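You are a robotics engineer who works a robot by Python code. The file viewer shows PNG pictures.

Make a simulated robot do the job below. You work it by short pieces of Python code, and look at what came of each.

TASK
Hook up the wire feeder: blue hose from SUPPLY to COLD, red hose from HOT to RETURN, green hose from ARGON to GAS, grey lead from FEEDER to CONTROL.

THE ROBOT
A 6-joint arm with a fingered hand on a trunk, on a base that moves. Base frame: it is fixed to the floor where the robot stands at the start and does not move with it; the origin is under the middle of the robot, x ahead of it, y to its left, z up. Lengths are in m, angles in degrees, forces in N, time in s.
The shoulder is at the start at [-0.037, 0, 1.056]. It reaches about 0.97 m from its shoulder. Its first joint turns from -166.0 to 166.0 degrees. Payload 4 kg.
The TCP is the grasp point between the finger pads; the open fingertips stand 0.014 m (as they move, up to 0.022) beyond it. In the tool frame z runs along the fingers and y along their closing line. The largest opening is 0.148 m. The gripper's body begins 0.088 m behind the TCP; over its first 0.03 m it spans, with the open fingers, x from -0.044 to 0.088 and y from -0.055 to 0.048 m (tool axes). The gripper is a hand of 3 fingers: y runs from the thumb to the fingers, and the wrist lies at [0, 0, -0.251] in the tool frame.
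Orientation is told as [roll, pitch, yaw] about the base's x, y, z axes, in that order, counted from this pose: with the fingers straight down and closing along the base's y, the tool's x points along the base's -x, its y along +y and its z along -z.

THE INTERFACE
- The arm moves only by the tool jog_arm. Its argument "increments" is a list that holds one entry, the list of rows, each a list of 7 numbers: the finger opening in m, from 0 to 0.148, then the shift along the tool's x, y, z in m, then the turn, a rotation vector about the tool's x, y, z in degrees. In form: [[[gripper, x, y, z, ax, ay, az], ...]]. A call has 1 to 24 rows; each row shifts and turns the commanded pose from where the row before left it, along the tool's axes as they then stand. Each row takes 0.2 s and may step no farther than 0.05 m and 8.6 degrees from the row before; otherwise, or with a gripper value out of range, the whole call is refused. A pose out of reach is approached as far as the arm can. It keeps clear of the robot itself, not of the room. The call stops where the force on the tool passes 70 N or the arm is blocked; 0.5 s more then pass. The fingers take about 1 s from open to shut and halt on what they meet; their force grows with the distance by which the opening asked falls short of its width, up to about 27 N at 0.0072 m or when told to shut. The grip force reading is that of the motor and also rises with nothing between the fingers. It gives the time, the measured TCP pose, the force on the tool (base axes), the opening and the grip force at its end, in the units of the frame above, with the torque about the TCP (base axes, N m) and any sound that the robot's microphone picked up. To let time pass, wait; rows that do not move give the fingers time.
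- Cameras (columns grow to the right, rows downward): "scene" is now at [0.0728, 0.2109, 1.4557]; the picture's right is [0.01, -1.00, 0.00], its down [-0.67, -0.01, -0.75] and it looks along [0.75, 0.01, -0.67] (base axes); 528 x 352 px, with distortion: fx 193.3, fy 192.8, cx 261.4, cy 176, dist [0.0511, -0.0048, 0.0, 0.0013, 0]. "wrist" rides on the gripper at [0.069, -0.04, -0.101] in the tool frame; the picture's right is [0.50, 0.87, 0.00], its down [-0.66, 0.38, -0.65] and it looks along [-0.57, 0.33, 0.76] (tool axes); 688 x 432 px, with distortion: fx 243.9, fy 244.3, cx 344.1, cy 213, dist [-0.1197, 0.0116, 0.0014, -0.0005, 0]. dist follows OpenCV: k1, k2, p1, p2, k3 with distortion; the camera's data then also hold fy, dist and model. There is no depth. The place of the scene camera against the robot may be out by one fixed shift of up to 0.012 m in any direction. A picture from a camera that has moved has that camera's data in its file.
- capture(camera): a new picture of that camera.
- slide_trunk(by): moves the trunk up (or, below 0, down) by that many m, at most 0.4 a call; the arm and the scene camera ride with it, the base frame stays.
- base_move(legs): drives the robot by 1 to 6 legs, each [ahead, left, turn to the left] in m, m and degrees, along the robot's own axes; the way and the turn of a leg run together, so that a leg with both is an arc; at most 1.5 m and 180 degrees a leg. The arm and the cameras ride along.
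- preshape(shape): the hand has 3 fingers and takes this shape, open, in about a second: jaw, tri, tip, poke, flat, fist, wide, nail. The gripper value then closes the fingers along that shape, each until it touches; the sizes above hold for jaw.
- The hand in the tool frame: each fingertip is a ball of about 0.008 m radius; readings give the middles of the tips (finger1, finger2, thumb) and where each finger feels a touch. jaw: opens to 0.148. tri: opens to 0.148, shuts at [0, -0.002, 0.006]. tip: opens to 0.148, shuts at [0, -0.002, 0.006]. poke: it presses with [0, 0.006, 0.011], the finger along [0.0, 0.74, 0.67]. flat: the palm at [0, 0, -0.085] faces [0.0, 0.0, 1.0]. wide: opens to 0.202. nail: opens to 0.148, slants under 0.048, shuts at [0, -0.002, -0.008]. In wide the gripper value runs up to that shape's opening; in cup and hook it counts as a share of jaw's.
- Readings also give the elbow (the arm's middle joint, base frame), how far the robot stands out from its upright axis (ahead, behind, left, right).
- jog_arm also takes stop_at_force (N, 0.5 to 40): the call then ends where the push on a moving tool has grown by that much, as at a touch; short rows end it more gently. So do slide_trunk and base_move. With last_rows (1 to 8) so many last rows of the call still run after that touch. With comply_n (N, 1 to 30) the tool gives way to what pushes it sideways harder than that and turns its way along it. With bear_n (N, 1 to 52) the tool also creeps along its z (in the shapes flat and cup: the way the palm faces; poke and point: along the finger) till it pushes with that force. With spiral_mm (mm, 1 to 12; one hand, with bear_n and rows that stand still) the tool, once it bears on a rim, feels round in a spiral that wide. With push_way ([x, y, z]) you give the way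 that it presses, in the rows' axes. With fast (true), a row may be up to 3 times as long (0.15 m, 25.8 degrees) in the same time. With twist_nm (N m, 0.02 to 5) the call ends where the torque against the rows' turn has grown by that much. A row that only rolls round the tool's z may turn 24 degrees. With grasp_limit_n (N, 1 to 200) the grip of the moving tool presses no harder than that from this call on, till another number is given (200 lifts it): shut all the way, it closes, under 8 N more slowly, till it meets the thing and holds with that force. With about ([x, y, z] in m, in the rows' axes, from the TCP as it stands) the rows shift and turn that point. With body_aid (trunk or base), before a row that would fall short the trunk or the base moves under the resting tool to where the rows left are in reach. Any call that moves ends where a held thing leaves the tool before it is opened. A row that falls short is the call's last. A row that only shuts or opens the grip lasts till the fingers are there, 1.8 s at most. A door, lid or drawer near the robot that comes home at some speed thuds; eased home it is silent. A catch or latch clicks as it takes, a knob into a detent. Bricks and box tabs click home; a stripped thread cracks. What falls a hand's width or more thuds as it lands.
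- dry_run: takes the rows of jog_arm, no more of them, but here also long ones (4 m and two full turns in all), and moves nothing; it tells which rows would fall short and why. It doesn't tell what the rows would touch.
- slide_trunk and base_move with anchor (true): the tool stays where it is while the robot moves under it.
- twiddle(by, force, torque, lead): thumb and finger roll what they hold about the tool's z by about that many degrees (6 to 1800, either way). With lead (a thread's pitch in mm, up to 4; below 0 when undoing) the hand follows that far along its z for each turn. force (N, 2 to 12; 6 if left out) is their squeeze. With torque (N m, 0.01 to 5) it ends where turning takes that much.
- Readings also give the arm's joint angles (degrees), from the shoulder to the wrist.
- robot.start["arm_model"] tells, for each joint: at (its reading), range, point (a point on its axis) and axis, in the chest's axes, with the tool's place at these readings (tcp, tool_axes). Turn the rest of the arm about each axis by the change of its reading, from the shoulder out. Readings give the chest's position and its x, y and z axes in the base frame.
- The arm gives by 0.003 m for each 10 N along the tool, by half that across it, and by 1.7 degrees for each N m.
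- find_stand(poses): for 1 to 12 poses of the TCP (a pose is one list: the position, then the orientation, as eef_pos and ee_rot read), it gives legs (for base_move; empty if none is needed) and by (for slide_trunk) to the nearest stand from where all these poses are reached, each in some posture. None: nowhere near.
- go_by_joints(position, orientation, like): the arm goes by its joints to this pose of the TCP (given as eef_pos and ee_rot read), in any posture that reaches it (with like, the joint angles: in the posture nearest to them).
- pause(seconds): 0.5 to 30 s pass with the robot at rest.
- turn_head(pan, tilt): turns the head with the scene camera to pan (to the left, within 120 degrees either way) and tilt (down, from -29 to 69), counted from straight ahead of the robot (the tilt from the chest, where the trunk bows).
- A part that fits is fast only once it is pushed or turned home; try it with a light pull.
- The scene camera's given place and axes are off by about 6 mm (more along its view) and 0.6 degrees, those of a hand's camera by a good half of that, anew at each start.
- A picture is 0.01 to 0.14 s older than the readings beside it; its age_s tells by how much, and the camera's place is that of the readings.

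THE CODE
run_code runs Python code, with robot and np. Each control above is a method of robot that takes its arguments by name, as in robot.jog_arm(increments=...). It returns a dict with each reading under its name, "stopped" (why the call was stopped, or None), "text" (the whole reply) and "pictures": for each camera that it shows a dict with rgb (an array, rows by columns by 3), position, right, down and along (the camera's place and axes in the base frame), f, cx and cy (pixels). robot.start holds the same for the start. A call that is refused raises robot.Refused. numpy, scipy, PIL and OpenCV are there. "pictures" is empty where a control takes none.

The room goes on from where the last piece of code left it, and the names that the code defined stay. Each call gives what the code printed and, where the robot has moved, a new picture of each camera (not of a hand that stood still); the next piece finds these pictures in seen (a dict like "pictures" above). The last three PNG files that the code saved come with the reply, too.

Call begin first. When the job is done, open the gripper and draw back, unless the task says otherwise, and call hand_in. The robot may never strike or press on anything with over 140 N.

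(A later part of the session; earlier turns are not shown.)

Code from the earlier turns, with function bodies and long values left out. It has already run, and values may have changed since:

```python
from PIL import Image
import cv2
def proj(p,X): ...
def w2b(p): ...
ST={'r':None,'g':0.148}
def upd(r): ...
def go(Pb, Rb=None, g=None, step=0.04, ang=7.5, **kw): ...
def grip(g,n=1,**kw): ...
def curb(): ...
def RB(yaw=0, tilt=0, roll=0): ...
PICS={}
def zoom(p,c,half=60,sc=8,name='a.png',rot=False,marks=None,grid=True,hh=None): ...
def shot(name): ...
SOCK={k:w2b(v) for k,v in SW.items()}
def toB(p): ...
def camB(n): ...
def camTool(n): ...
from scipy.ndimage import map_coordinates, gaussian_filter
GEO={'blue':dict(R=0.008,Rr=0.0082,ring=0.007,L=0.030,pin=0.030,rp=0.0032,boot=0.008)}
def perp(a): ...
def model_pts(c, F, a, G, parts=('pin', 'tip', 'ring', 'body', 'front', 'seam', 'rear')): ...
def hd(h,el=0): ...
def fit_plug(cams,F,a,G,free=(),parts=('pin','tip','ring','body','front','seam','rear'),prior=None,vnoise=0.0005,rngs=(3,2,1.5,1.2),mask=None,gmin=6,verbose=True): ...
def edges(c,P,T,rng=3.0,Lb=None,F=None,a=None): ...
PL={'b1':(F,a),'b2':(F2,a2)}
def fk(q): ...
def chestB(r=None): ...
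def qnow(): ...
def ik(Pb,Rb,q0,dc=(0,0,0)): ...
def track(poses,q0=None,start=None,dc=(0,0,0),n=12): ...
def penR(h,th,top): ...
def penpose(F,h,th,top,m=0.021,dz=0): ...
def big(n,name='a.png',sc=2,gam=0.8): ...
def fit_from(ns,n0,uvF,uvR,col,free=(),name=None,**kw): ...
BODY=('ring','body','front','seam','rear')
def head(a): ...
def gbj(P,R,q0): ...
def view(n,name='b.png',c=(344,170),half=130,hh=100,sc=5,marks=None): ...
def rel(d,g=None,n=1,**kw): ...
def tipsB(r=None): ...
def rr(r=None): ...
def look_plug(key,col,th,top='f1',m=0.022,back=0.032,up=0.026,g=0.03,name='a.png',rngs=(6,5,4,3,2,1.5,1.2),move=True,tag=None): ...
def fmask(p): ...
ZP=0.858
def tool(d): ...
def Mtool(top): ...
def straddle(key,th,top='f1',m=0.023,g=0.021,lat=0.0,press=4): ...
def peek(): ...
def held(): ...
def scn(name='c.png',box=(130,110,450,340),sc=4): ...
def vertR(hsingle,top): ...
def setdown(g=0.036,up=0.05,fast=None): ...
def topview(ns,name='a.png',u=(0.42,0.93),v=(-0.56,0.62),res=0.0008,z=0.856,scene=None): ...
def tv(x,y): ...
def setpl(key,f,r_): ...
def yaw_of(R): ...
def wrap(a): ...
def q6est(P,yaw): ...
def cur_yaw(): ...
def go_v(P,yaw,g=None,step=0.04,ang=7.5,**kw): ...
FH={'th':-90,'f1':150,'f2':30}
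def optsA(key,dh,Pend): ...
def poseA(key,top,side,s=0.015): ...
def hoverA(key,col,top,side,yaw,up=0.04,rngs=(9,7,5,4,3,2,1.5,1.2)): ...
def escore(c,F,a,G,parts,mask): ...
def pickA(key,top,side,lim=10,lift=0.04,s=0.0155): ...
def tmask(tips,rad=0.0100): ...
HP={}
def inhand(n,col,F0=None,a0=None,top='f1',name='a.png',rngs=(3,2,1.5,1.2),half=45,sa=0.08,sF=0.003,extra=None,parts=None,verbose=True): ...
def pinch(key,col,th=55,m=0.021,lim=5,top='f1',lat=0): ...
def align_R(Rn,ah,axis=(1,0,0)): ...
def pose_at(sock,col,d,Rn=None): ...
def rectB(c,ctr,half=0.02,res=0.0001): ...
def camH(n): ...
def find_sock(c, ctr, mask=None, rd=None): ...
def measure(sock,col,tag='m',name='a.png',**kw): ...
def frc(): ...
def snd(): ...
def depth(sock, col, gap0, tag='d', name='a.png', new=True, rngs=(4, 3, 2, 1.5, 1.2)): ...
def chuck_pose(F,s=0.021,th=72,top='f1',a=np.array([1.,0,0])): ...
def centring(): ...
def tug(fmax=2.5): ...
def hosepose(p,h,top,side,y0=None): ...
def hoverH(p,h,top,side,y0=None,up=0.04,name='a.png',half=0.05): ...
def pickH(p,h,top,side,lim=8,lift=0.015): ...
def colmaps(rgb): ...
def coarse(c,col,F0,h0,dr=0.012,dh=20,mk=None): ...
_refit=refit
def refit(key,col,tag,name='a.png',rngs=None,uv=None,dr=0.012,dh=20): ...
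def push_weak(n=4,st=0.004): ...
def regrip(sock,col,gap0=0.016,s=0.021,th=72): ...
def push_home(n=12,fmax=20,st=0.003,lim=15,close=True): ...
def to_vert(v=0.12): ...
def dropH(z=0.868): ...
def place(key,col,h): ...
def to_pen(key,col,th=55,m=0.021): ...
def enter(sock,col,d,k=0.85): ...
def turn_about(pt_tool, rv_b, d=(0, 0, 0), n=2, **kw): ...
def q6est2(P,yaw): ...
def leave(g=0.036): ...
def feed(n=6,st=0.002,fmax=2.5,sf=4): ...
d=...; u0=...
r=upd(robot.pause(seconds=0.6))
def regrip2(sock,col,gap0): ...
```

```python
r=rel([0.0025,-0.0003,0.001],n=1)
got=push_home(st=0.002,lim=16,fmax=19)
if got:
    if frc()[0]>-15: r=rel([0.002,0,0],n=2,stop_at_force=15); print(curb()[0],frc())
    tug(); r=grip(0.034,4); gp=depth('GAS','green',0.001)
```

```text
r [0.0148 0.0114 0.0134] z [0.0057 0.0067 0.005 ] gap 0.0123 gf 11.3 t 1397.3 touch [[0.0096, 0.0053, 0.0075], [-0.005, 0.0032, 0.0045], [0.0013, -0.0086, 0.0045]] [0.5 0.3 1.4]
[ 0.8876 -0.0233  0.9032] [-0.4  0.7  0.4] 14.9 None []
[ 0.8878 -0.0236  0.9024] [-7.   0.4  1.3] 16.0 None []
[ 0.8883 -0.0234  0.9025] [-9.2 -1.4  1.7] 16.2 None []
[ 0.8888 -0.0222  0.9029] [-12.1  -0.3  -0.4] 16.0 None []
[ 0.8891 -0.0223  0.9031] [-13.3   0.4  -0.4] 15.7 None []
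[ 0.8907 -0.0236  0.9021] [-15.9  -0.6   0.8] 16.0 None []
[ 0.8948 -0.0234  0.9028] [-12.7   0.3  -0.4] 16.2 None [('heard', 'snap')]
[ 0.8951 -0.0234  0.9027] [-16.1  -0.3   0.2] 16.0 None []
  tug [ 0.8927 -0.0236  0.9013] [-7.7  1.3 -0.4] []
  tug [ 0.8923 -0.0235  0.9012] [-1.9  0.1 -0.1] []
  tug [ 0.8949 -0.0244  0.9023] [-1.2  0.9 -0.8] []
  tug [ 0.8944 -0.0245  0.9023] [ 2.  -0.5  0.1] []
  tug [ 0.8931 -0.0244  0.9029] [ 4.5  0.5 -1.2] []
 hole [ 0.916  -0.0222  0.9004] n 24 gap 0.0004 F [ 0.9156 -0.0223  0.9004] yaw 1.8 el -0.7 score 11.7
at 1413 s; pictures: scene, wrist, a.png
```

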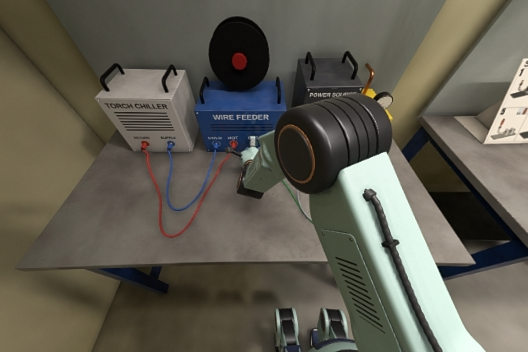

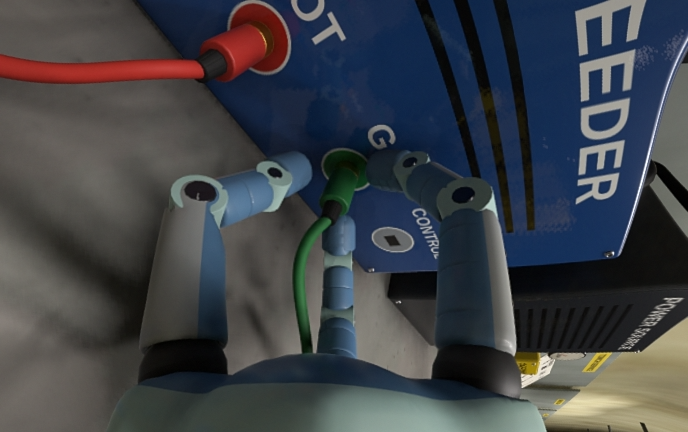

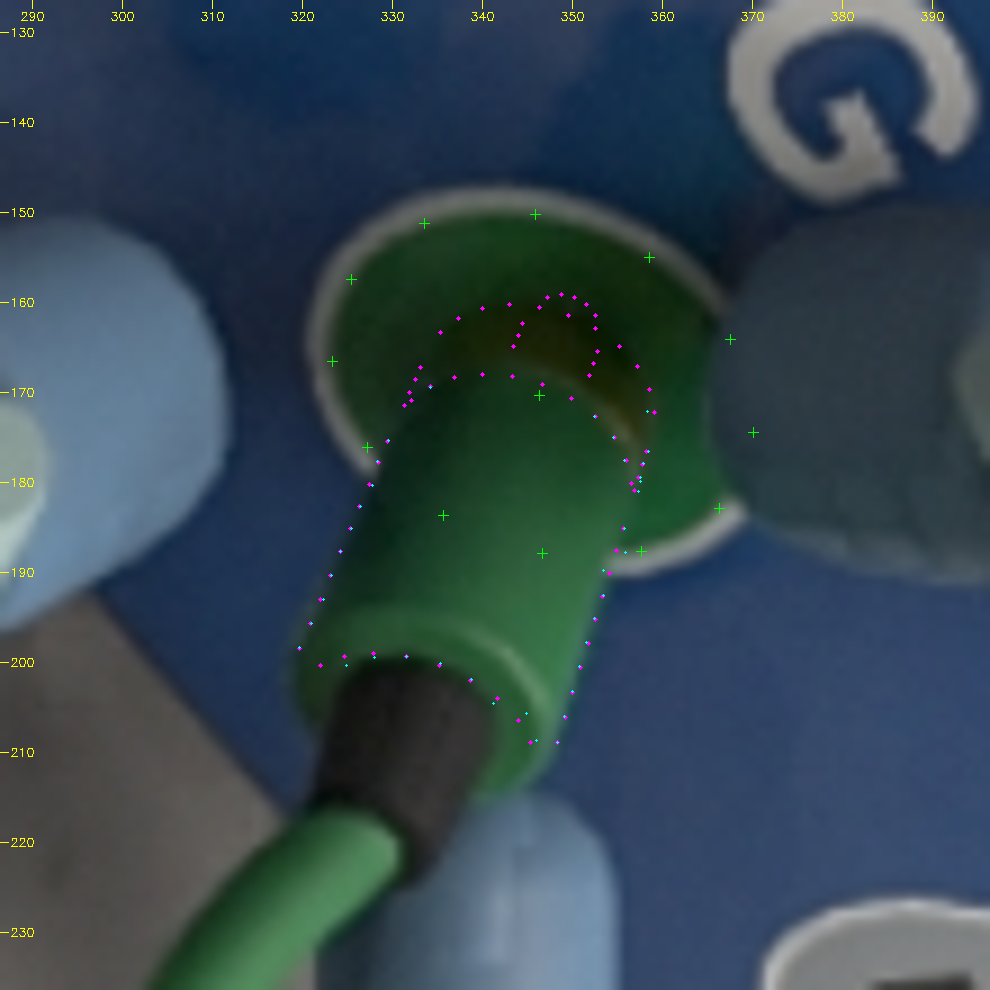

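```python
r=leave()
if not r['stopped']:
    r=go([0.85,-0.15,0.95],penR(0,70,'f1'),g=0.05,step=0.03); r=go([0.875,-0.17,0.905],penR(0,75,'f1'),step=0.01,stop_at_force=4); shot('k1')
    r=go([0.86,-0.2,0.94],penR(0,70,'f1'),step=0.02); r=go([0.86,-0.33,0.94],penR(0,70,'f1'),step=0.03); r=go([0.875,-0.34,0.915],penR(0,75,'f1'),step=0.01,stop_at_force=4); shot('k2')
    r=go([0.85,-0.32,0.95],penR(0,65,'f1'),step=0.02)
def panelview(tag,sock,half=0.02,res=0.00008):
    c=camB(tag); s=np.arange(-half,half,res); V,Z=np.meshgrid(-s,-s); X=SOCK[sock]+np.stack([0*V,V,Z],-1).reshape(-1,3); uv=proj(c,X).reshape(len(s),len(s),2).astype(np.float32)
    return (255*(cv2.remap(c['rgb'],uv[...,0],uv[...,1],cv2.INTER_CUBIC)/255.)**0.6).astype(np.uint8)
Image.fromarray(np.hstack([panelview('k1','CONTROL'),panelview('k2','FEEDER')])).save('a.png')
```

```text
None [-1.1 -0.4  0.3]
at 1426 s; pictures: scene, wrist, a.png
```

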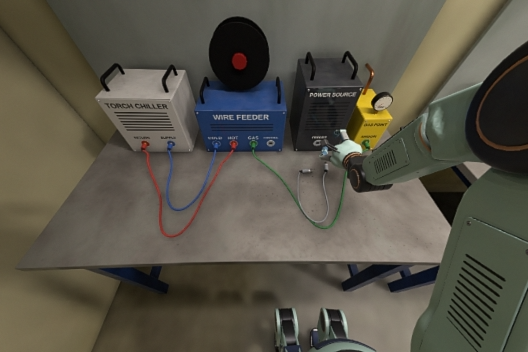

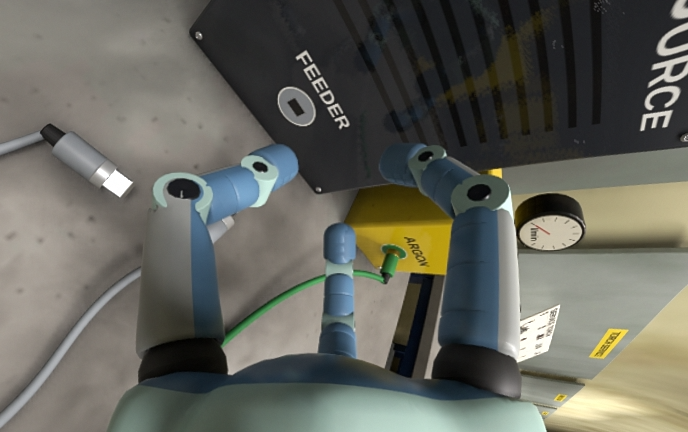

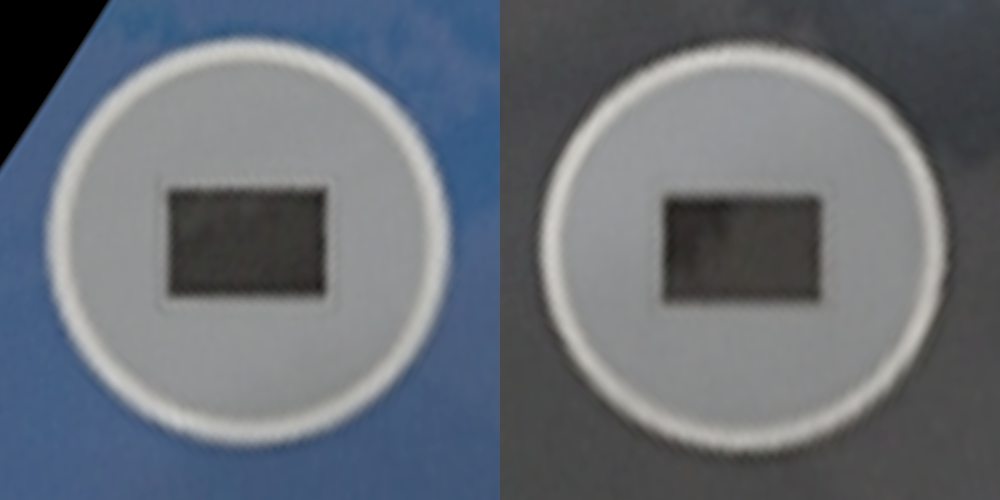

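```python
r=go([0.76,-0.3,1.03],penR(0,55,'f1'),g=0.1,step=0.04)
gbj([0.68,-0.26,1.05],RB(-30,0),[5,5,110,0,60,-60])
r=go_v([0.76,-0.25,0.96],-30,g=0.148); shot('t1'); topview(['t1'],'b.png',u=(0.66,0.93),v=(-0.45,-0.05),res=0.0004)
ims=[]
for i,(P_,yw) in enumerate((([0.80,-0.255,0.895],60),([0.80,-0.26,0.895],20),([0.80,-0.26,0.895],-30),([0.80,-0.26,0.895],-90),([0.80,-0.26,0.895],-120))):
    r=go_v([P_[0],P_[1],0.93],yw,g=0.07); r=go_v(P_,yw,stop_at_force=4); shot('n%d'%i)
r=go_v([0.79,-0.26,0.94],-100)
row1=[];row2=[]
for i in range(5):
    c=camB('n%d'%i)
    for X,row in(([0.845,-0.312,0.858],row1),([0.81,-0.235,0.858],row2)):
        uv=proj(c,np.array([X]))[0]; uv=np.clip(uv,[41,41],[646,390]); row.append(view('n%d'%i,None,c=uv,half=40,hh=40,sc=4))
Image.fromarray(np.vstack([np.hstack(row1),np.hstack(row2)])).save('a.png')
```

```text
ik [ -0.   4. 101.  -0.  65. -61.] 5.499445032275714e-08
t 1430.2 posB [ 0.6802 -0.2609  1.0504] rpy [0.0, -0.3, -18.5] F_B [ 1.1 -0.5  0.5] T_B [ 0.03 -0.02 -0.01] gap 0.0992 gf 0.0 stop None
[-0.2, 3.4, 0.0, 101.0, -0.2, 65.2, -60.3]
at 1454 s; pictures: scene, wrist, b.png, a.png
```

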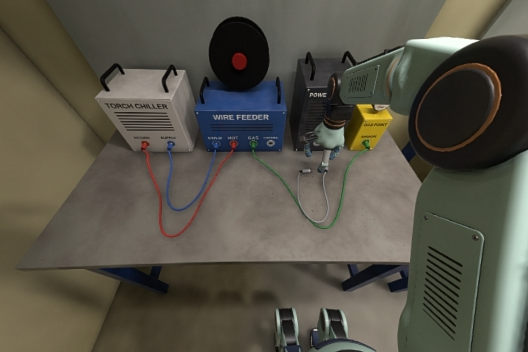

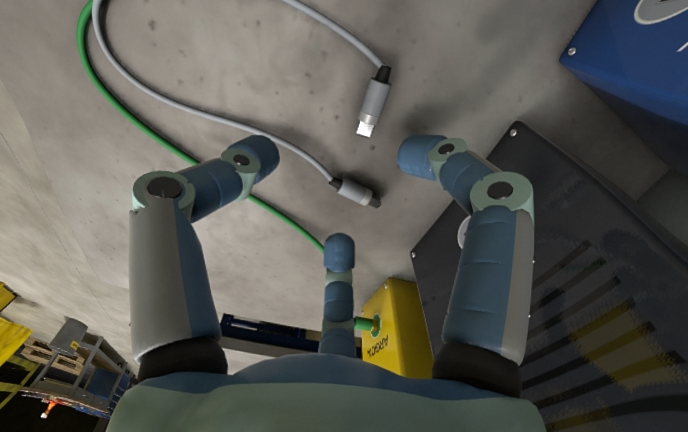

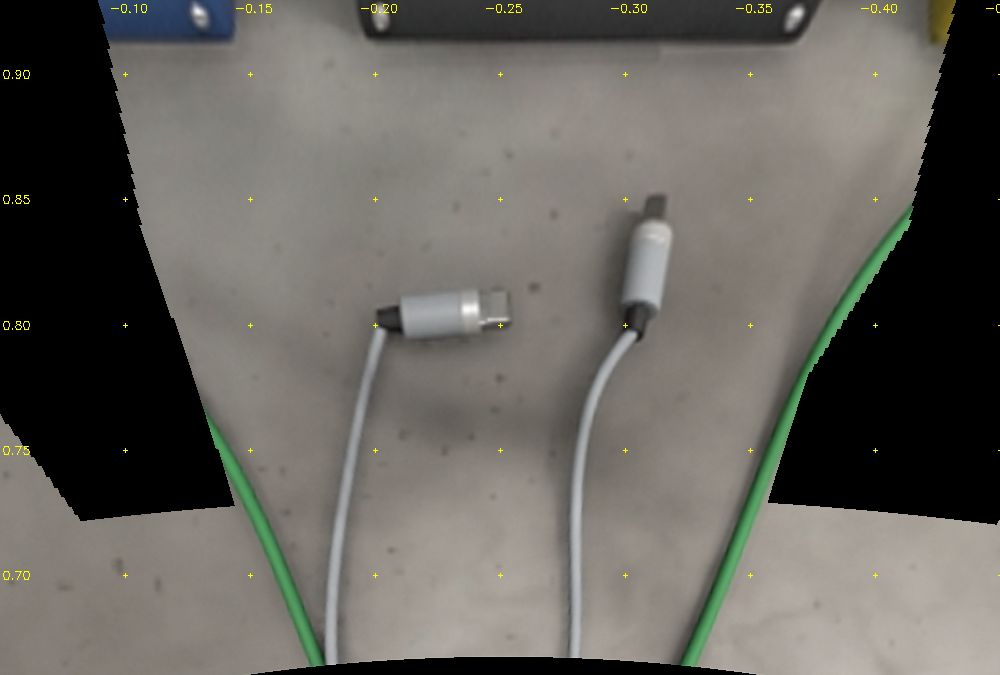

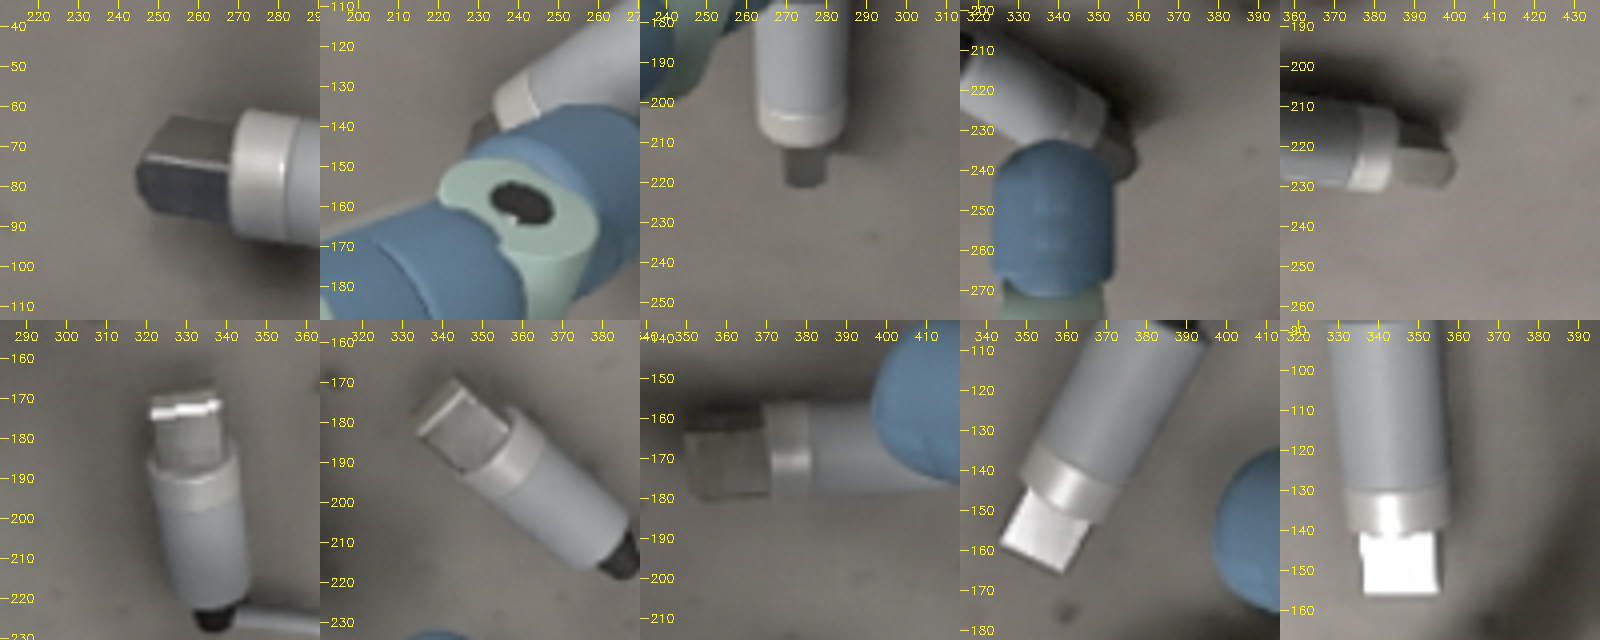

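```python
NOSE=dict(w=0.0117,h=0.008,L=0.0135)
def nose_edges(c,F,a,roll,N=None,up=np.array([0,0,1.])):
    # roll: right-hand about a; 0 = wide side level (up = reference)
    N=N or NOSE; l=np.cross(up,a); l/=np.linalg.norm(l); n=np.cross(a,l); r_=np.radians(roll)
    ew=np.cos(r_)*l+np.sin(r_)*n; eh=np.cross(a,ew); o=c['position']; P=[];T=[];Kd=[]
    vis={}
    for k,(e,d) in dict(w=(ew,N['w']/2),h=(eh,N['h']/2)).items():
        for s in(1,-1): vis[k,s]=(o-(F+s*d*e))@(s*e)>0
    vf=(o-(F+N['L']*a))@a>0
    for sw in(1,-1):
        for sh in(1,-1):
            if vis['w',sw] or vis['h',sh]:
                for t in np.linspace(0.0012,N['L']-0.001,9): P.append(F+t*a+sw*N['w']/2*ew+sh*N['h']/2*eh); T.append(a); Kd.append(int(vis['w',sw] and vis['h',sh]))
    for s in(1,-1):
        if vis['w',s] or vf:
            for t in np.linspace(-0.38,0.38,6): P.append(F+N['L']*a+s*N['w']/2*ew+t*N['h']*eh); T.append(eh); Kd.append(2)
        if vis['h',s] or vf:
            for t in np.linspace(-0.42,0.42,8): P.append(F+N['L']*a+s*N['h']/2*eh+t*N['w']*ew); T.append(ew); Kd.append(2)
    P=np.array(P);T=np.array(T);Kd=np.array(Kd); D=o-P; so=(o-F)@a; sp=(P-F)@a; ok=np.ones(len(P),bool)
    if so<0:
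        X=P+D*(sp/(sp-so))[:,None]; ok=np.linalg.norm(X-F,axis=1)>0.0088
    return P[ok],T[ok],Kd[ok]
def nose_score(c,F,a,roll,N=None,mk=None,up=np.array([0,0,1.]),im=None):
    P,T,Kd=nose_edges(c,F,a,roll,N,up)
    if mk is not None: m=mk(P); P,T,Kd=P[m],T[m],Kd[m]
    if len(P)==0: return 0
    uv=proj(c,P); t=proj(c,P+T*0.0005)-uv; t/=np.linalg.norm(t,axis=1)[:,None]; n=np.c_[-t[:,1],t[:,0]]
    if im is None: im=np.log(c['rgb'].astype(float)+15)
    g=lambda q:np.stack([map_coordinates(im[...,k],[q[:,1],q[:,0]],order=1,mode='nearest') for k in range(3)],-1)
    A,Bq,C0=g(uv+0.7*n),g(uv-0.7*n),g(uv); d=np.linalg.norm(A-Bq,axis=1)
    ridge=np.clip((C0-(g(uv+1.4*n)+g(uv-1.4*n))/2).mean(1),0,None)*1.7
    d=np.where(Kd==1,np.maximum(d,ridge),d)
    return np.sum(np.sqrt(d+0.02)-np.sqrt(0.06))
def nose_overlay(c,F,a,roll,N=None,half=26,sc=8,up=np.array([0,0,1.]),extra=None):
    P,T,Kd=nose_edges(c,F,a,roll,N,up); uv=proj(c,P); ex=uv if extra is None else np.r_[uv,extra]
    G=dict(GEO['grey']); q=dict(c); q['rgb']=(255*(c['rgb']/255.)**0.7).astype(np.uint8); cc=proj(c,(F+0.003*a)[None])[0]; cc=np.clip(cc,[half+1,half+1],[686-half,430-half])
    im=zoom(q,cc,half,sc,None,hh=half); x0,y0=int(round(cc[0]-half)),int(round(cc[1]-half)); f=lambda u:(int(round((u[0]-x0+.5)*sc)),int(round((u[1]-y0+.5)*sc)))
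    for u in proj(c,model_pts(c,F,a,G,BODY)[0]): cv2.circle(im,f(u),1,(0,255,255),-1)
    for u in uv: cv2.circle(im,f(u),2,(255,0,255),-1)
    if extra is not None:
        for u in extra: cv2.circle(im,f(u),2,(0,255,0),-1)
    return im
def nose_views(key,tags,rngs=(4,3,2,1.5,1.2)):
    V=[]; P0=PL[key]
    for t in tags:
        PL[key]=P0; F,a=_refit(key,'grey',t,None,rngs); c=camB(t); mk0=fmask(PICS[t]); V.append((c,F,a,(lambda P,c=c,mk0=mk0:mk0(c,P,None)),np.log(c['rgb'].astype(float)+15)))
    PL[key]=(np.mean([v[1] for v in V],0),hd(head(np.mean([v[2] for v in V],0)))); return V
setpl('y1',(654,228),(641,305)); setpl('y2',(477,311),(403,317))
V2=nose_views('y2',['n0','n1','n2','n3','n4']); V1=nose_views('y1',['n0','n2','n4'])
rolls=np.arange(-90,90,3.)
for V,nm in((V2,'y2'),(V1,'y1')):
    for L in(0.011,0.012,0.013,0.014,0.015):
        N=dict(NOSE,L=L); S=np.array([[nose_score(c,F,a,ro,N,mk,im=im) for ro in rolls] for c,F,a,mk,im in V]); print(nm,L,rolls[S.sum(0).argmax()],S.sum(0).max().round(1),rolls[S.argmax(1)])
```

```text
y1 [ 0.8388 -0.3116  0.858 ] -10
y2 [ 0.8056 -0.2408  0.858 ] -85
y2 F [ 0.8044 -0.2413  0.8574] head -85.3 score 21.7
y2 F [ 0.8047 -0.2413  0.8574] head -86.1 score 21.3
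y2 F [ 0.8046 -0.2412  0.8579] head -82.0 score 14.3
y2 F [ 0.8037 -0.2409  0.8581] head -85.1 score 19.0
y2 F [ 0.8033 -0.2403  0.8578] head -83.9 score 19.9
y1 F [ 0.834  -0.3098  0.8577] head -10.7 score 26.7
y1 F [ 0.8342 -0.3102  0.8577] head -9.8 score 23.6
y1 F [ 0.8332 -0.3083  0.8584] head -9.6 score 21.1
y2 0.011 12.0 81.3 [12.  9. 12. 12.  0.]
y2 0.012 12.0 66.5 [ 12. -69.  15.  12.   0.]
y2 0.013 12.0 54.7 [ 84. -69.  15.  12.   0.]
y2 0.014 12.0 47.4 [  3. -69.  15.   9.   0.]
y2 0.015 12.0 40.7 [-66. -72.  15.  12.   0.]
y1 0.011 72.0 40.5 [75. 72. 72.]
y1 0.012 72.0 41.1 [66. 72. 72.]
y1 0.013 72.0 34.2 [-45.  72.  72.]
y1 0.014 75.0 24.9 [-45.  72.   6.]
y1 0.015 75.0 20.4 [-45.  72.  72.]
at 1454 s; pictures: none, as the robot has not moved
```

```python
from scipy.optimize import minimize
def tot(x):
    N=dict(w=x[0]/1000,h=x[1]/1000,L=x[2]/1000); s=0
    for V,ro in((V2,x[3]),(V1,x[4])):
        for c,F,a,mk,im in V: s+=nose_score(c,F,a,ro,N,mk,im=im)
    return -s
x0=np.array([11.7,8,11.3,12,72.]); o=minimize(tot,x0,method='Nelder-Mead',options=dict(initial_simplex=np.r_[[x0],x0+np.diag([0.4,0.4,0.4,3,3])],maxfev=300)); print(o.x,o.fun)
N=dict(w=o.x[0]/1000,h=o.x[1]/1000,L=o.x[2]/1000)
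ii=[nose_overlay(c,F,a,o.x[3],N) for c,F,a,mk,im in V2]+[nose_overlay(c,F,a,o.x[4],N) for c,F,a,mk,im in V1]
Image.fromarray(np.vstack([np.hstack(ii[:4]),np.hstack(ii[4:])])).save('a.png')
```

```text
[11.0942  7.4757 11.1611  9.2611 71.5527] -132.35208433520387
at 1454 s; pictures: a.png
```

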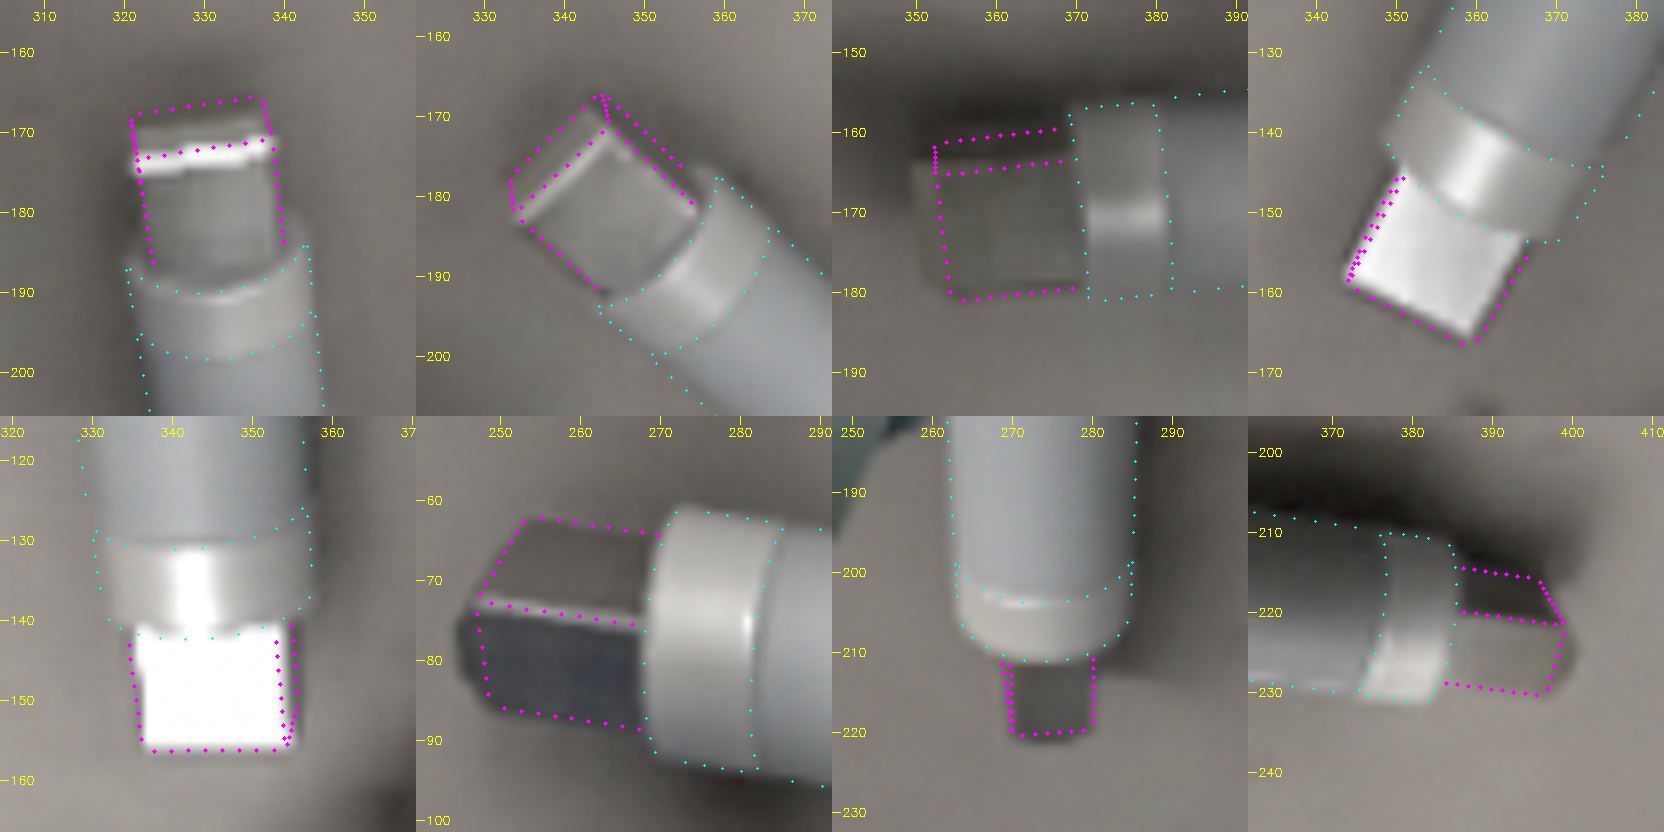

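```python
NOSE=dict(w=0.0114,h=0.0077,L=0.0112)
def roll_plug(key,dphi,fing='f2',fwd=1,s=0.016,g=0.06,f=2.0):
    # dphi>0: top moves to the plug's right
    F,a=PL[key]; h=head(a); l=hd(h+90); C=np.array([F[0],F[1],ZP])-s*hd(h)
    yw=wrap(h+(0 if fwd>0 else 180)-FH[fing]); y0=cur_yaw(); yw=y0+wrap(yw-y0); i={'f1':0,'f2':1,'th':2}[fing]
    x0=0.016*np.sin(np.radians(dphi/4)); trav=-(0.008*np.radians(dphi)+2*x0)
    r=go_v([C[0]-fwd*0.038*hd(h)[0],C[1]-fwd*0.038*hd(h)[1],0.92],yw,g=g); r=upd(robot.pause(seconds=0.6))
    off=tipsB()[i]-curb()[0]; r=go_v(C+l*x0+[0,0,0.023]-off,yw,step=0.01)
    r=rel([0,0,-0.011],n=8,stop_at_force=1.8); print(' touch',tipsB()[i]-C,rr())
    n=max(4,int(abs(trav)/0.0015)); r=rel(l*trav,n=n,bear_n=f); print(' end',tipsB()[i]-C,rr(),frc())
    r=rel([0,0,0.02],n=5)
    PL[key]=(F-l*0.008*np.radians(dphi),a)
def measure_roll(key,views=None,name='a.png',rolls=np.arange(-90,90,2.)):
    F,a=PL[key]; h=head(a); tags=[]
    for k,(dy,back) in enumerate(views or ((-75,0.012),(-30,0.018),(20,0.012))):
        yw=h+dy; y0=cur_yaw(); yw=y0+wrap(yw-y0); cd=hd(yw+30)   # direction the camera looks along
        P=np.array([F[0],F[1],0.895])+cd*back*0.5-hd(h)*0.008; P[0]=min(P[0],0.825)
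        r=go_v(P,yw,g=0.07,stop_at_force=None) if False else go_v(P,yw,g=0.07); t='R%d'%len(PICS); shot(t); tags.append(t)
    V=nose_views(key,tags,rngs=(6,5,4,3,2,1.5,1.2))
    S=np.array([[nose_score(c,F,a,ro,NOSE,mk,im=im) for ro in rolls] for c,F,a,mk,im in V]); ro=rolls[S.sum(0).argmax()]
    print(key,'roll',ro,'views',rolls[S.argmax(1)],S.max(1).round(1))
    Image.fromarray(np.hstack([nose_overlay(c,F,a,ro,NOSE,half=30) for c,F,a,mk,im in V])).save(name); ROLL[key]=ro; return ro
ROLL={}
print(PL['y1'])
roll_plug('y1',-72)
ro=measure_roll('y1')
```

```text
(array([ 0.8338, -0.3094,  0.8579]), array([ 0.9847, -0.1744,  0.    ]))
STOP stopped in row 6: the force on the tool changed by as much as was asked; the commanded pose now lies on the row's line, as far along as the tool got
 touch [ 0.0001 -0.0061  0.0162] r [0.0384 0.0383 0.0381] z [0.0066 0.0062 0.0063] gap 0.0603 gf 0.0 t 1459.8 touch [None, [-0.0294, 0.0228, 0.0146], None]
 end [0.0034 0.0149 0.0162] r [0.0384 0.0383 0.0381] z [0.0066 0.0062 0.0063] gap 0.0602 gf 0.1 t 1462.8 touch [None, [-0.035, 0.0143, 0.0156], None] [ 0.7 -0.1  2.4]
y1 F [ 0.836  -0.2994  0.8579] head -7.5 score 7.4
y1 F [ 0.8392 -0.293   0.858 ] head -3.9 score 7.0
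y1 F [ 0.8437 -0.293   0.858 ] head -5.8 score 8.5
y1 roll -46.0 views [ 6. 24. 22.] [6.  0.1 0.2]
at 1471 s; pictures: scene, wrist, a.png
```

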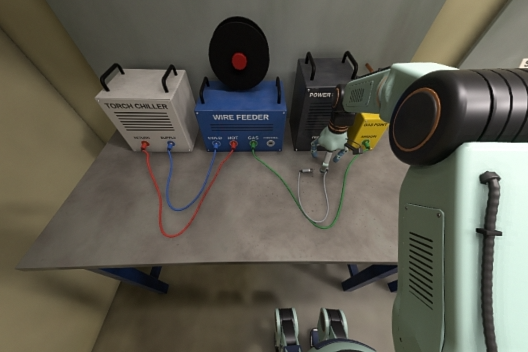

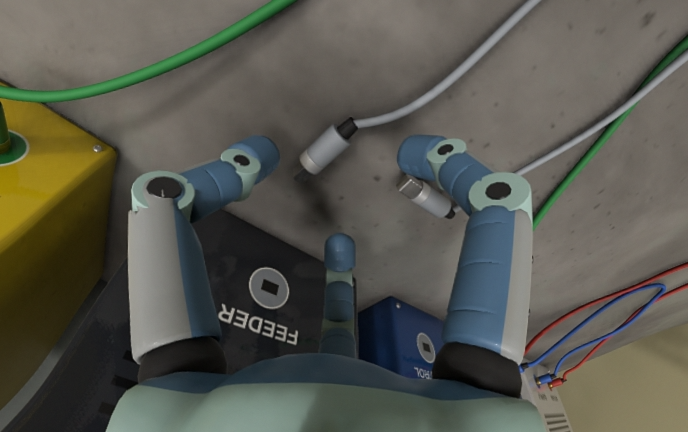

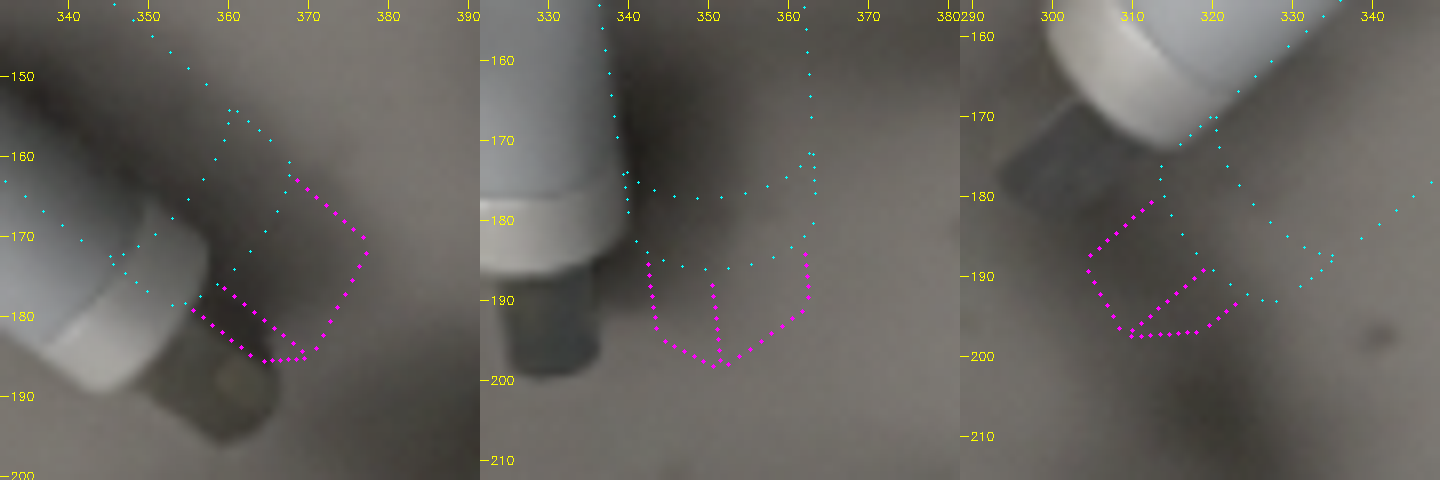

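```python
tags=list(PICS)[-3:]; print(tags)
def roll_from(key,tags,name='a.png',rolls=np.arange(-90,90,2.),rngs=(6,5,4,3,2,1.5,1.2)):
    V=nose_views(key,tags,rngs=rngs)
    S=np.array([[nose_score(c,F,a,ro,NOSE,mk,im=im) for ro in rolls] for c,F,a,mk,im in V]); ro=rolls[S.sum(0).argmax()]
    print(key,'roll',ro,'views',rolls[S.argmax(1)],S.max(1).round(1))
    Image.fromarray(np.hstack([nose_overlay(c,F,a,ro,NOSE,half=30) for c,F,a,mk,im in V])).save(name); ROLL[key]=ro; return ro
PL['y1']=(np.array([0.834,-0.311,ZP]),hd(-10)); roll_from('y1',tags)
```

```text
['R80', 'R81', 'R82']
y1 F [ 0.8358 -0.3097  0.8583] head -4.9 score 21.7
y1 F [ 0.8371 -0.3086  0.8582] head -3.8 score 22.1
y1 F [ 0.8372 -0.3088  0.8579] head -6.2 score 26.6
y1 roll 84.0 views [80. 84. 76.] [13.8 12.3  4.8]
at 1471 s; pictures: a.png
```

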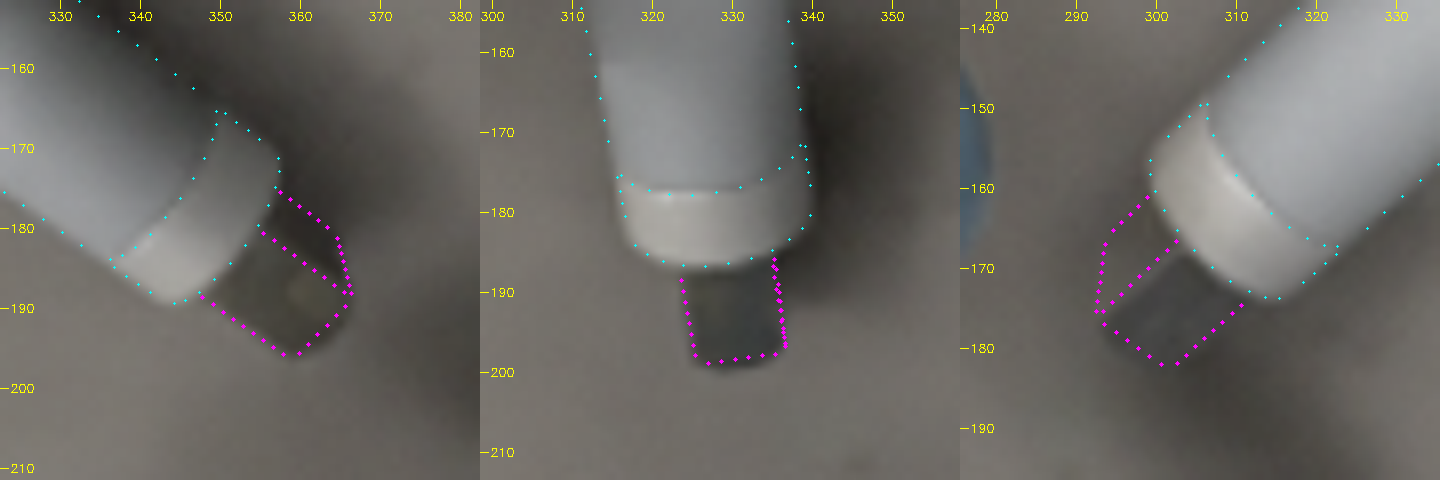

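```python
def slideA(key,top,side,dx,dh=0):
    F,a=PL[key]; h=head(a); P,yw=poseA(key,top,side); yw=cur_yaw()+wrap(yw-cur_yaw())
    r=go_v(P+[0,0,0.035],yw,g=0.036); ok=pickA(key,top,side,lift=0.011)
    if not ok: return False
    P=curb()[0]; r=go_v(P+hd(h+90)*dx,cur_yaw()+dh,step=0.004); r=upd(robot.pause(seconds=0.5)); shot('sa'); setdown(up=0.03); PL[key]=(F,hd(h+dh)); return True
slideA('y1','th',-1,-0.013)
r=go_v([0.815,-0.31,0.90],cur_yaw()-25,g=0.07); shot('t1'); view('t1','b.png',c=(340,160),half=70,hh=60,sc=6); view('sa','c.png',c=(340,180),half=70,hh=60,sc=6);
```

```text
STOP stopped in row 7: the force on the tool changed by as much as was asked; the commanded pose now lies on the row's line, as far along as the tool got
[0.8603 0.8597 0.8597] r [0.0271 0.026  0.0257] z [0.0051 0.0057 0.0057] gap 0.0373 gf 0.1 t 1475.5 touch [None, [-0.0214, 0.0124, 0.0149], None]
r [0.0124 0.0124 0.0188] z [0.0036 0.004  0.0046] gap 0.0213 gf 9.8 t 1477.3 touch [[0.0076, 0.0018, 0.0052], [-0.0089, 0.0017, 0.0038], [-0.0006, -0.0141, 0.0067]]
r [0.011  0.0106 0.0192] z [0.004  0.0028 0.0059] gap 0.0194 gf 10.4 t 1479.3 touch [[0.0059, 0.0029, 0.0059], [-0.0073, 0.0008, 0.004], [-0.0011, -0.0128, 0.0061]]
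r [0.011  0.0106 0.0192] z [0.004  0.0028 0.0059] gap 0.0184 gf 6.7 t 1480.4 touch [[0.0063, 0.0033, 0.0046], [-0.0076, 0.0005, 0.0034], [-0.0003, -0.0135, 0.007]]
STOP stopped in row 8: the force on the tool changed by as much as was asked; the commanded pose now lies on the row's line, as far along as the tool got
r [0.011  0.0106 0.0192] z [0.004  0.0028 0.0059] gap 0.0175 gf 8.3 t 1484.6 touch [[0.0064, 0.0025, 0.0053], [-0.0074, 0.001, 0.0047], [-0.0011, -0.0139, 0.0085]]
at 1489 s; pictures: scene, wrist, b.png, c.png
```

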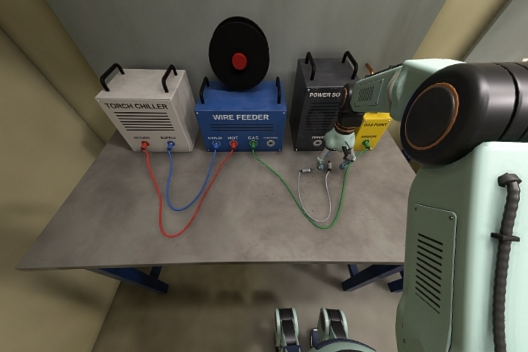

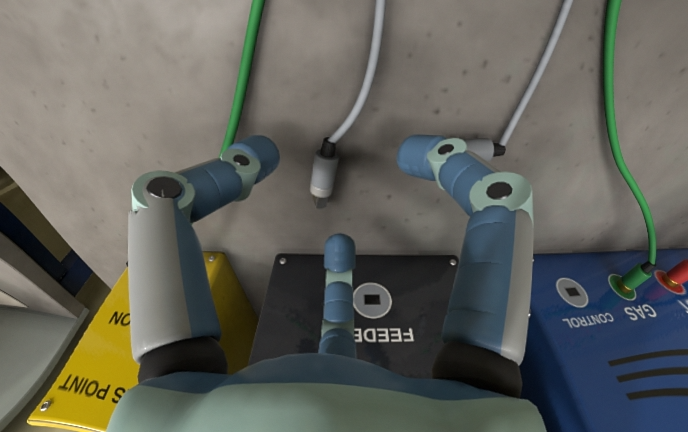

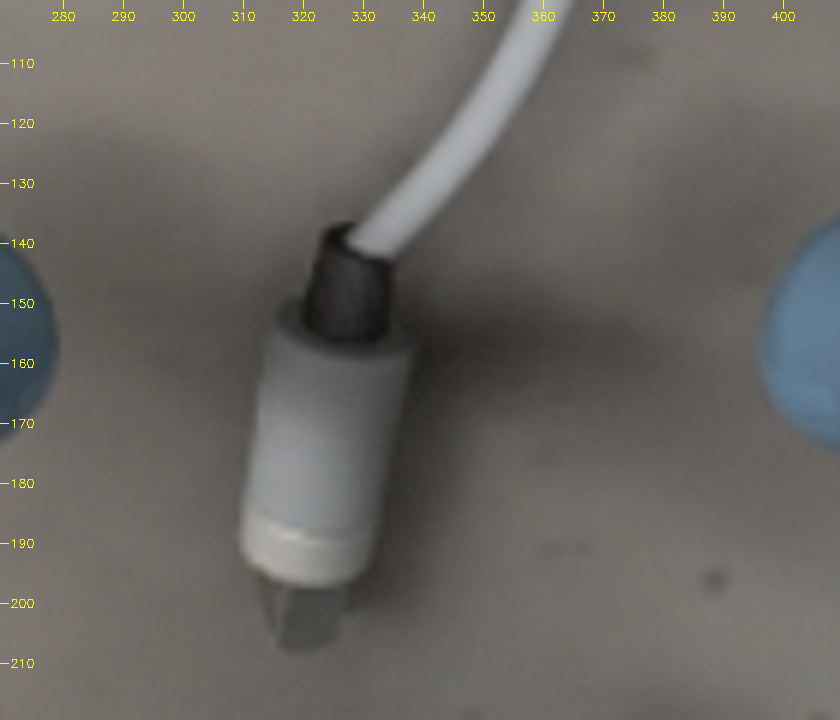

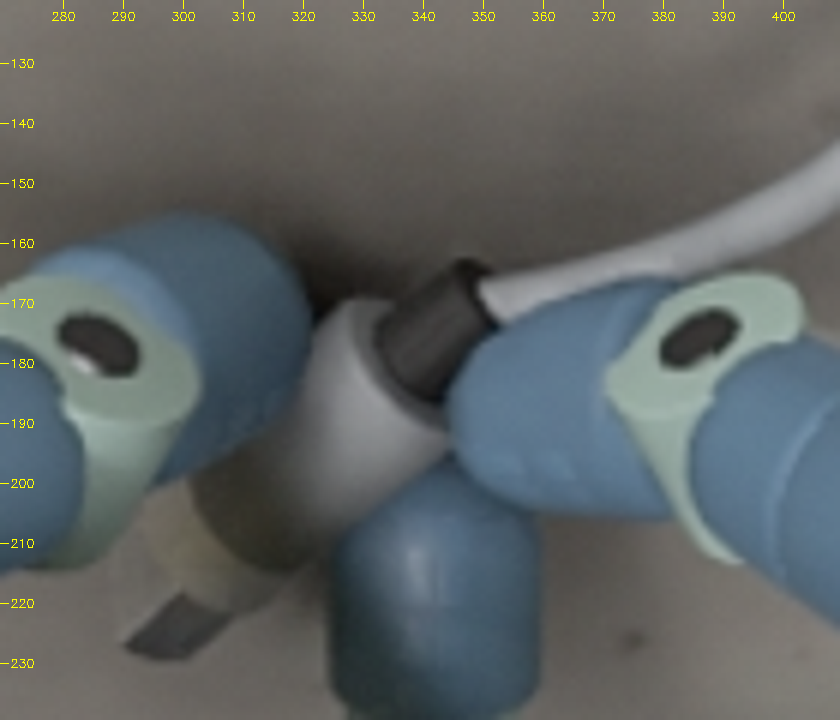

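```python
refit('y1','grey','t1',name=None,uv=((319,192),(326,152)))
ro=measure_roll('y1',name='b.png')
def roll_plug(key,dphi,fing='f1',fwd=1,s=0.016,g=0.06,f=2.0,steps=3,name='a.png'):
    F,a=PL[key]; h=head(a); l=hd(h+90); C=np.array([F[0],F[1],ZP])-s*hd(h)
    yw=wrap(h+(0 if fwd>0 else 180)-FH[fing]); y0=cur_yaw(); yw=y0+wrap(yw-y0); i={'f1':0,'f2':1,'th':2}[fing]
    x0=0.017*np.sin(np.radians(dphi/4)); trav=-(0.008*np.radians(dphi)+2*x0); ii=[]
    def snap():
        t='Q%d'%len(PICS); shot(t); ii.append(view(t,None,c=proj(camB(t),C[None])[0],half=45,hh=45,sc=4)); return t
    r=go_v([C[0]-fwd*0.038*hd(h)[0],C[1]-fwd*0.038*hd(h)[1],0.92],yw,g=g); r=upd(robot.pause(seconds=0.6))
    off=tipsB()[i]-curb()[0]; r=go_v(C+l*x0+[0,0,0.023]-off,yw,step=0.01); snap()
    r=rel([0,0,-0.011],n=8,stop_at_force=1.8); print(' touch',tipsB()[i]-C,ST['r']['touch']); snap()
    for k in range(steps):
        r=rel(l*trav/steps,n=max(2,int(abs(trav)/steps/0.0015)),bear_n=f); print(' ..',tipsB()[i]-C,ST['r']['touch'],frc()); snap()
    r=rel([0,0,0.003],n=3); snap(); r=rel([0,0,0.012],n=4); snap(); r=upd(robot.pause(seconds=1)); t=snap()
    while len(ii)%4: ii.append(ii[0]*0)
    Image.fromarray(np.vstack([np.hstack(ii[k:k+4]) for k in range(0,len(ii),4)])).save(name); return t
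t=roll_plug('y1',-ro if ro>0 else -(ro+180))
```

```text
y1 F [ 0.8374 -0.3241  0.8577] head -11.1 score 22.0
y1 F [ 0.8381 -0.3234  0.8583] head -10.6 score 21.5
y1 F [ 0.8393 -0.3235  0.858 ] head -10.9 score 24.8
y1 F [ 0.8383 -0.3241  0.8581] head -11.5 score 27.1
y1 roll 66.0 views [68. 66. 68.] [11.9  7.8  9.5]
STOP stopped in row 6: the force on the tool changed by as much as was asked; the commanded pose now lies on the row's line, as far along as the tool got
Traceback (most recent call last):
  File "code207", line 18, in <module>
    t=roll_plug('y1',-ro if ro>0 else -(ro+180))
  File "code207", line 12, in roll_plug
    r=rel([0,0,-0.011],n=8,stop_at_force=1.8); print(' touch',tipsB()[i]-C,ST['r']['touch']); snap()
                                                                           ~~~~~~~^^^^^^^^^
KeyError: 'touch'
at 1505 s; pictures: scene, wrist, b.png
```

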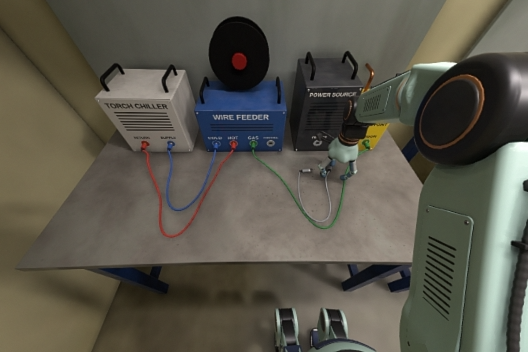

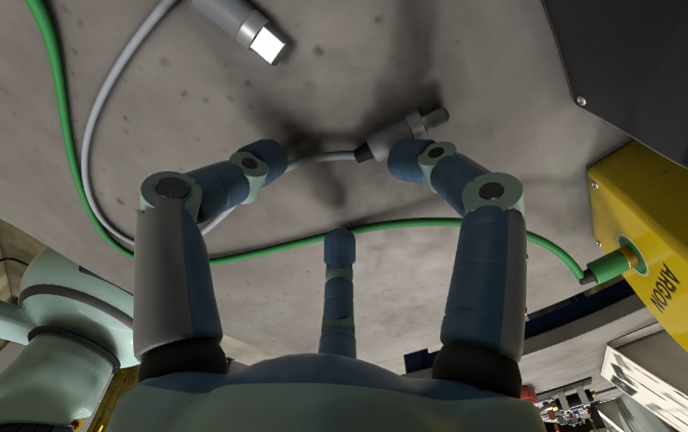

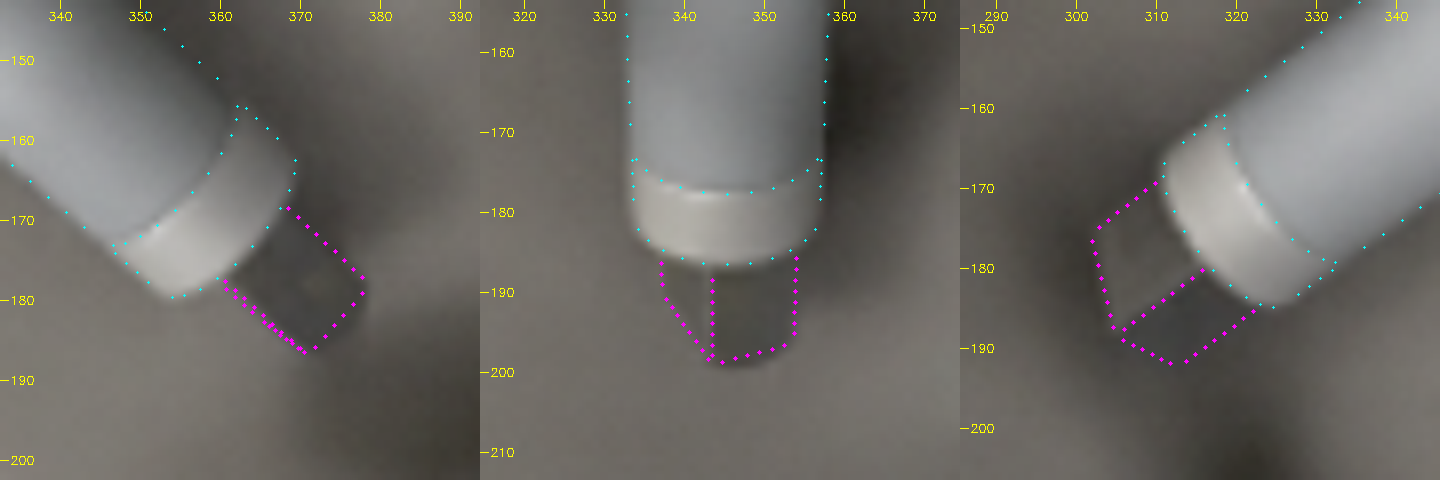

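```python
F,a=PL['y1']; h=head(a); l=hd(h+90); C=np.array([F[0],F[1],ZP])-0.016*hd(h); ii=[]; dphi=-66
def snap():
    t='Q%d'%len(PICS); shot(t); ii.append(view(t,None,c=proj(camB(t),(C+0.008*a)[None])[0],half=45,hh=45,sc=4)); return t
x0=0.017*np.sin(np.radians(dphi/4)); trav=-(0.008*np.radians(dphi)+2*x0)
print(tipsB()[0]-C); snap()
r=grip(ST['g'],4,bear_n=2); print(tipsB()[0]-C,ST['r'].get('touch'),frc()); snap()
for k in range(3):
    r=rel(l*trav/3,n=4,bear_n=2); print(' ..',tipsB()[0]-C,ST['r'].get('touch'),frc()); snap()
r=rel([0,0,0.003],n=3); snap(); r=rel([0,0,0.012],n=4); snap(); r=upd(robot.pause(seconds=1)); t=snap()
Image.fromarray(np.vstack([np.hstack(ii[k:k+4]) for k in range(0,len(ii),4)])).save('a.png')
```

```text
[-0.0014 -0.006   0.0192]
[-0.0025 -0.0068  0.0165] [[0.0336, 0.0152, 0.0153], None, None] [0.3 0.4 2.9]
 .. [-0.0011 -0.0006  0.017 ] [[0.0348, 0.0159, 0.0146], None, None] [ 0.3 -0.2  2.3]
 .. [-0.0001  0.0072  0.017 ] [[0.0324, 0.0191, 0.0147], None, None] [-0.7  0.5  1.3]
 .. [0.0026 0.0137 0.0169] [[0.0319, 0.0218, 0.0148], None, None] [1.1 0.3 2.4]
at 1518 s; pictures: scene, wrist, a.png
```

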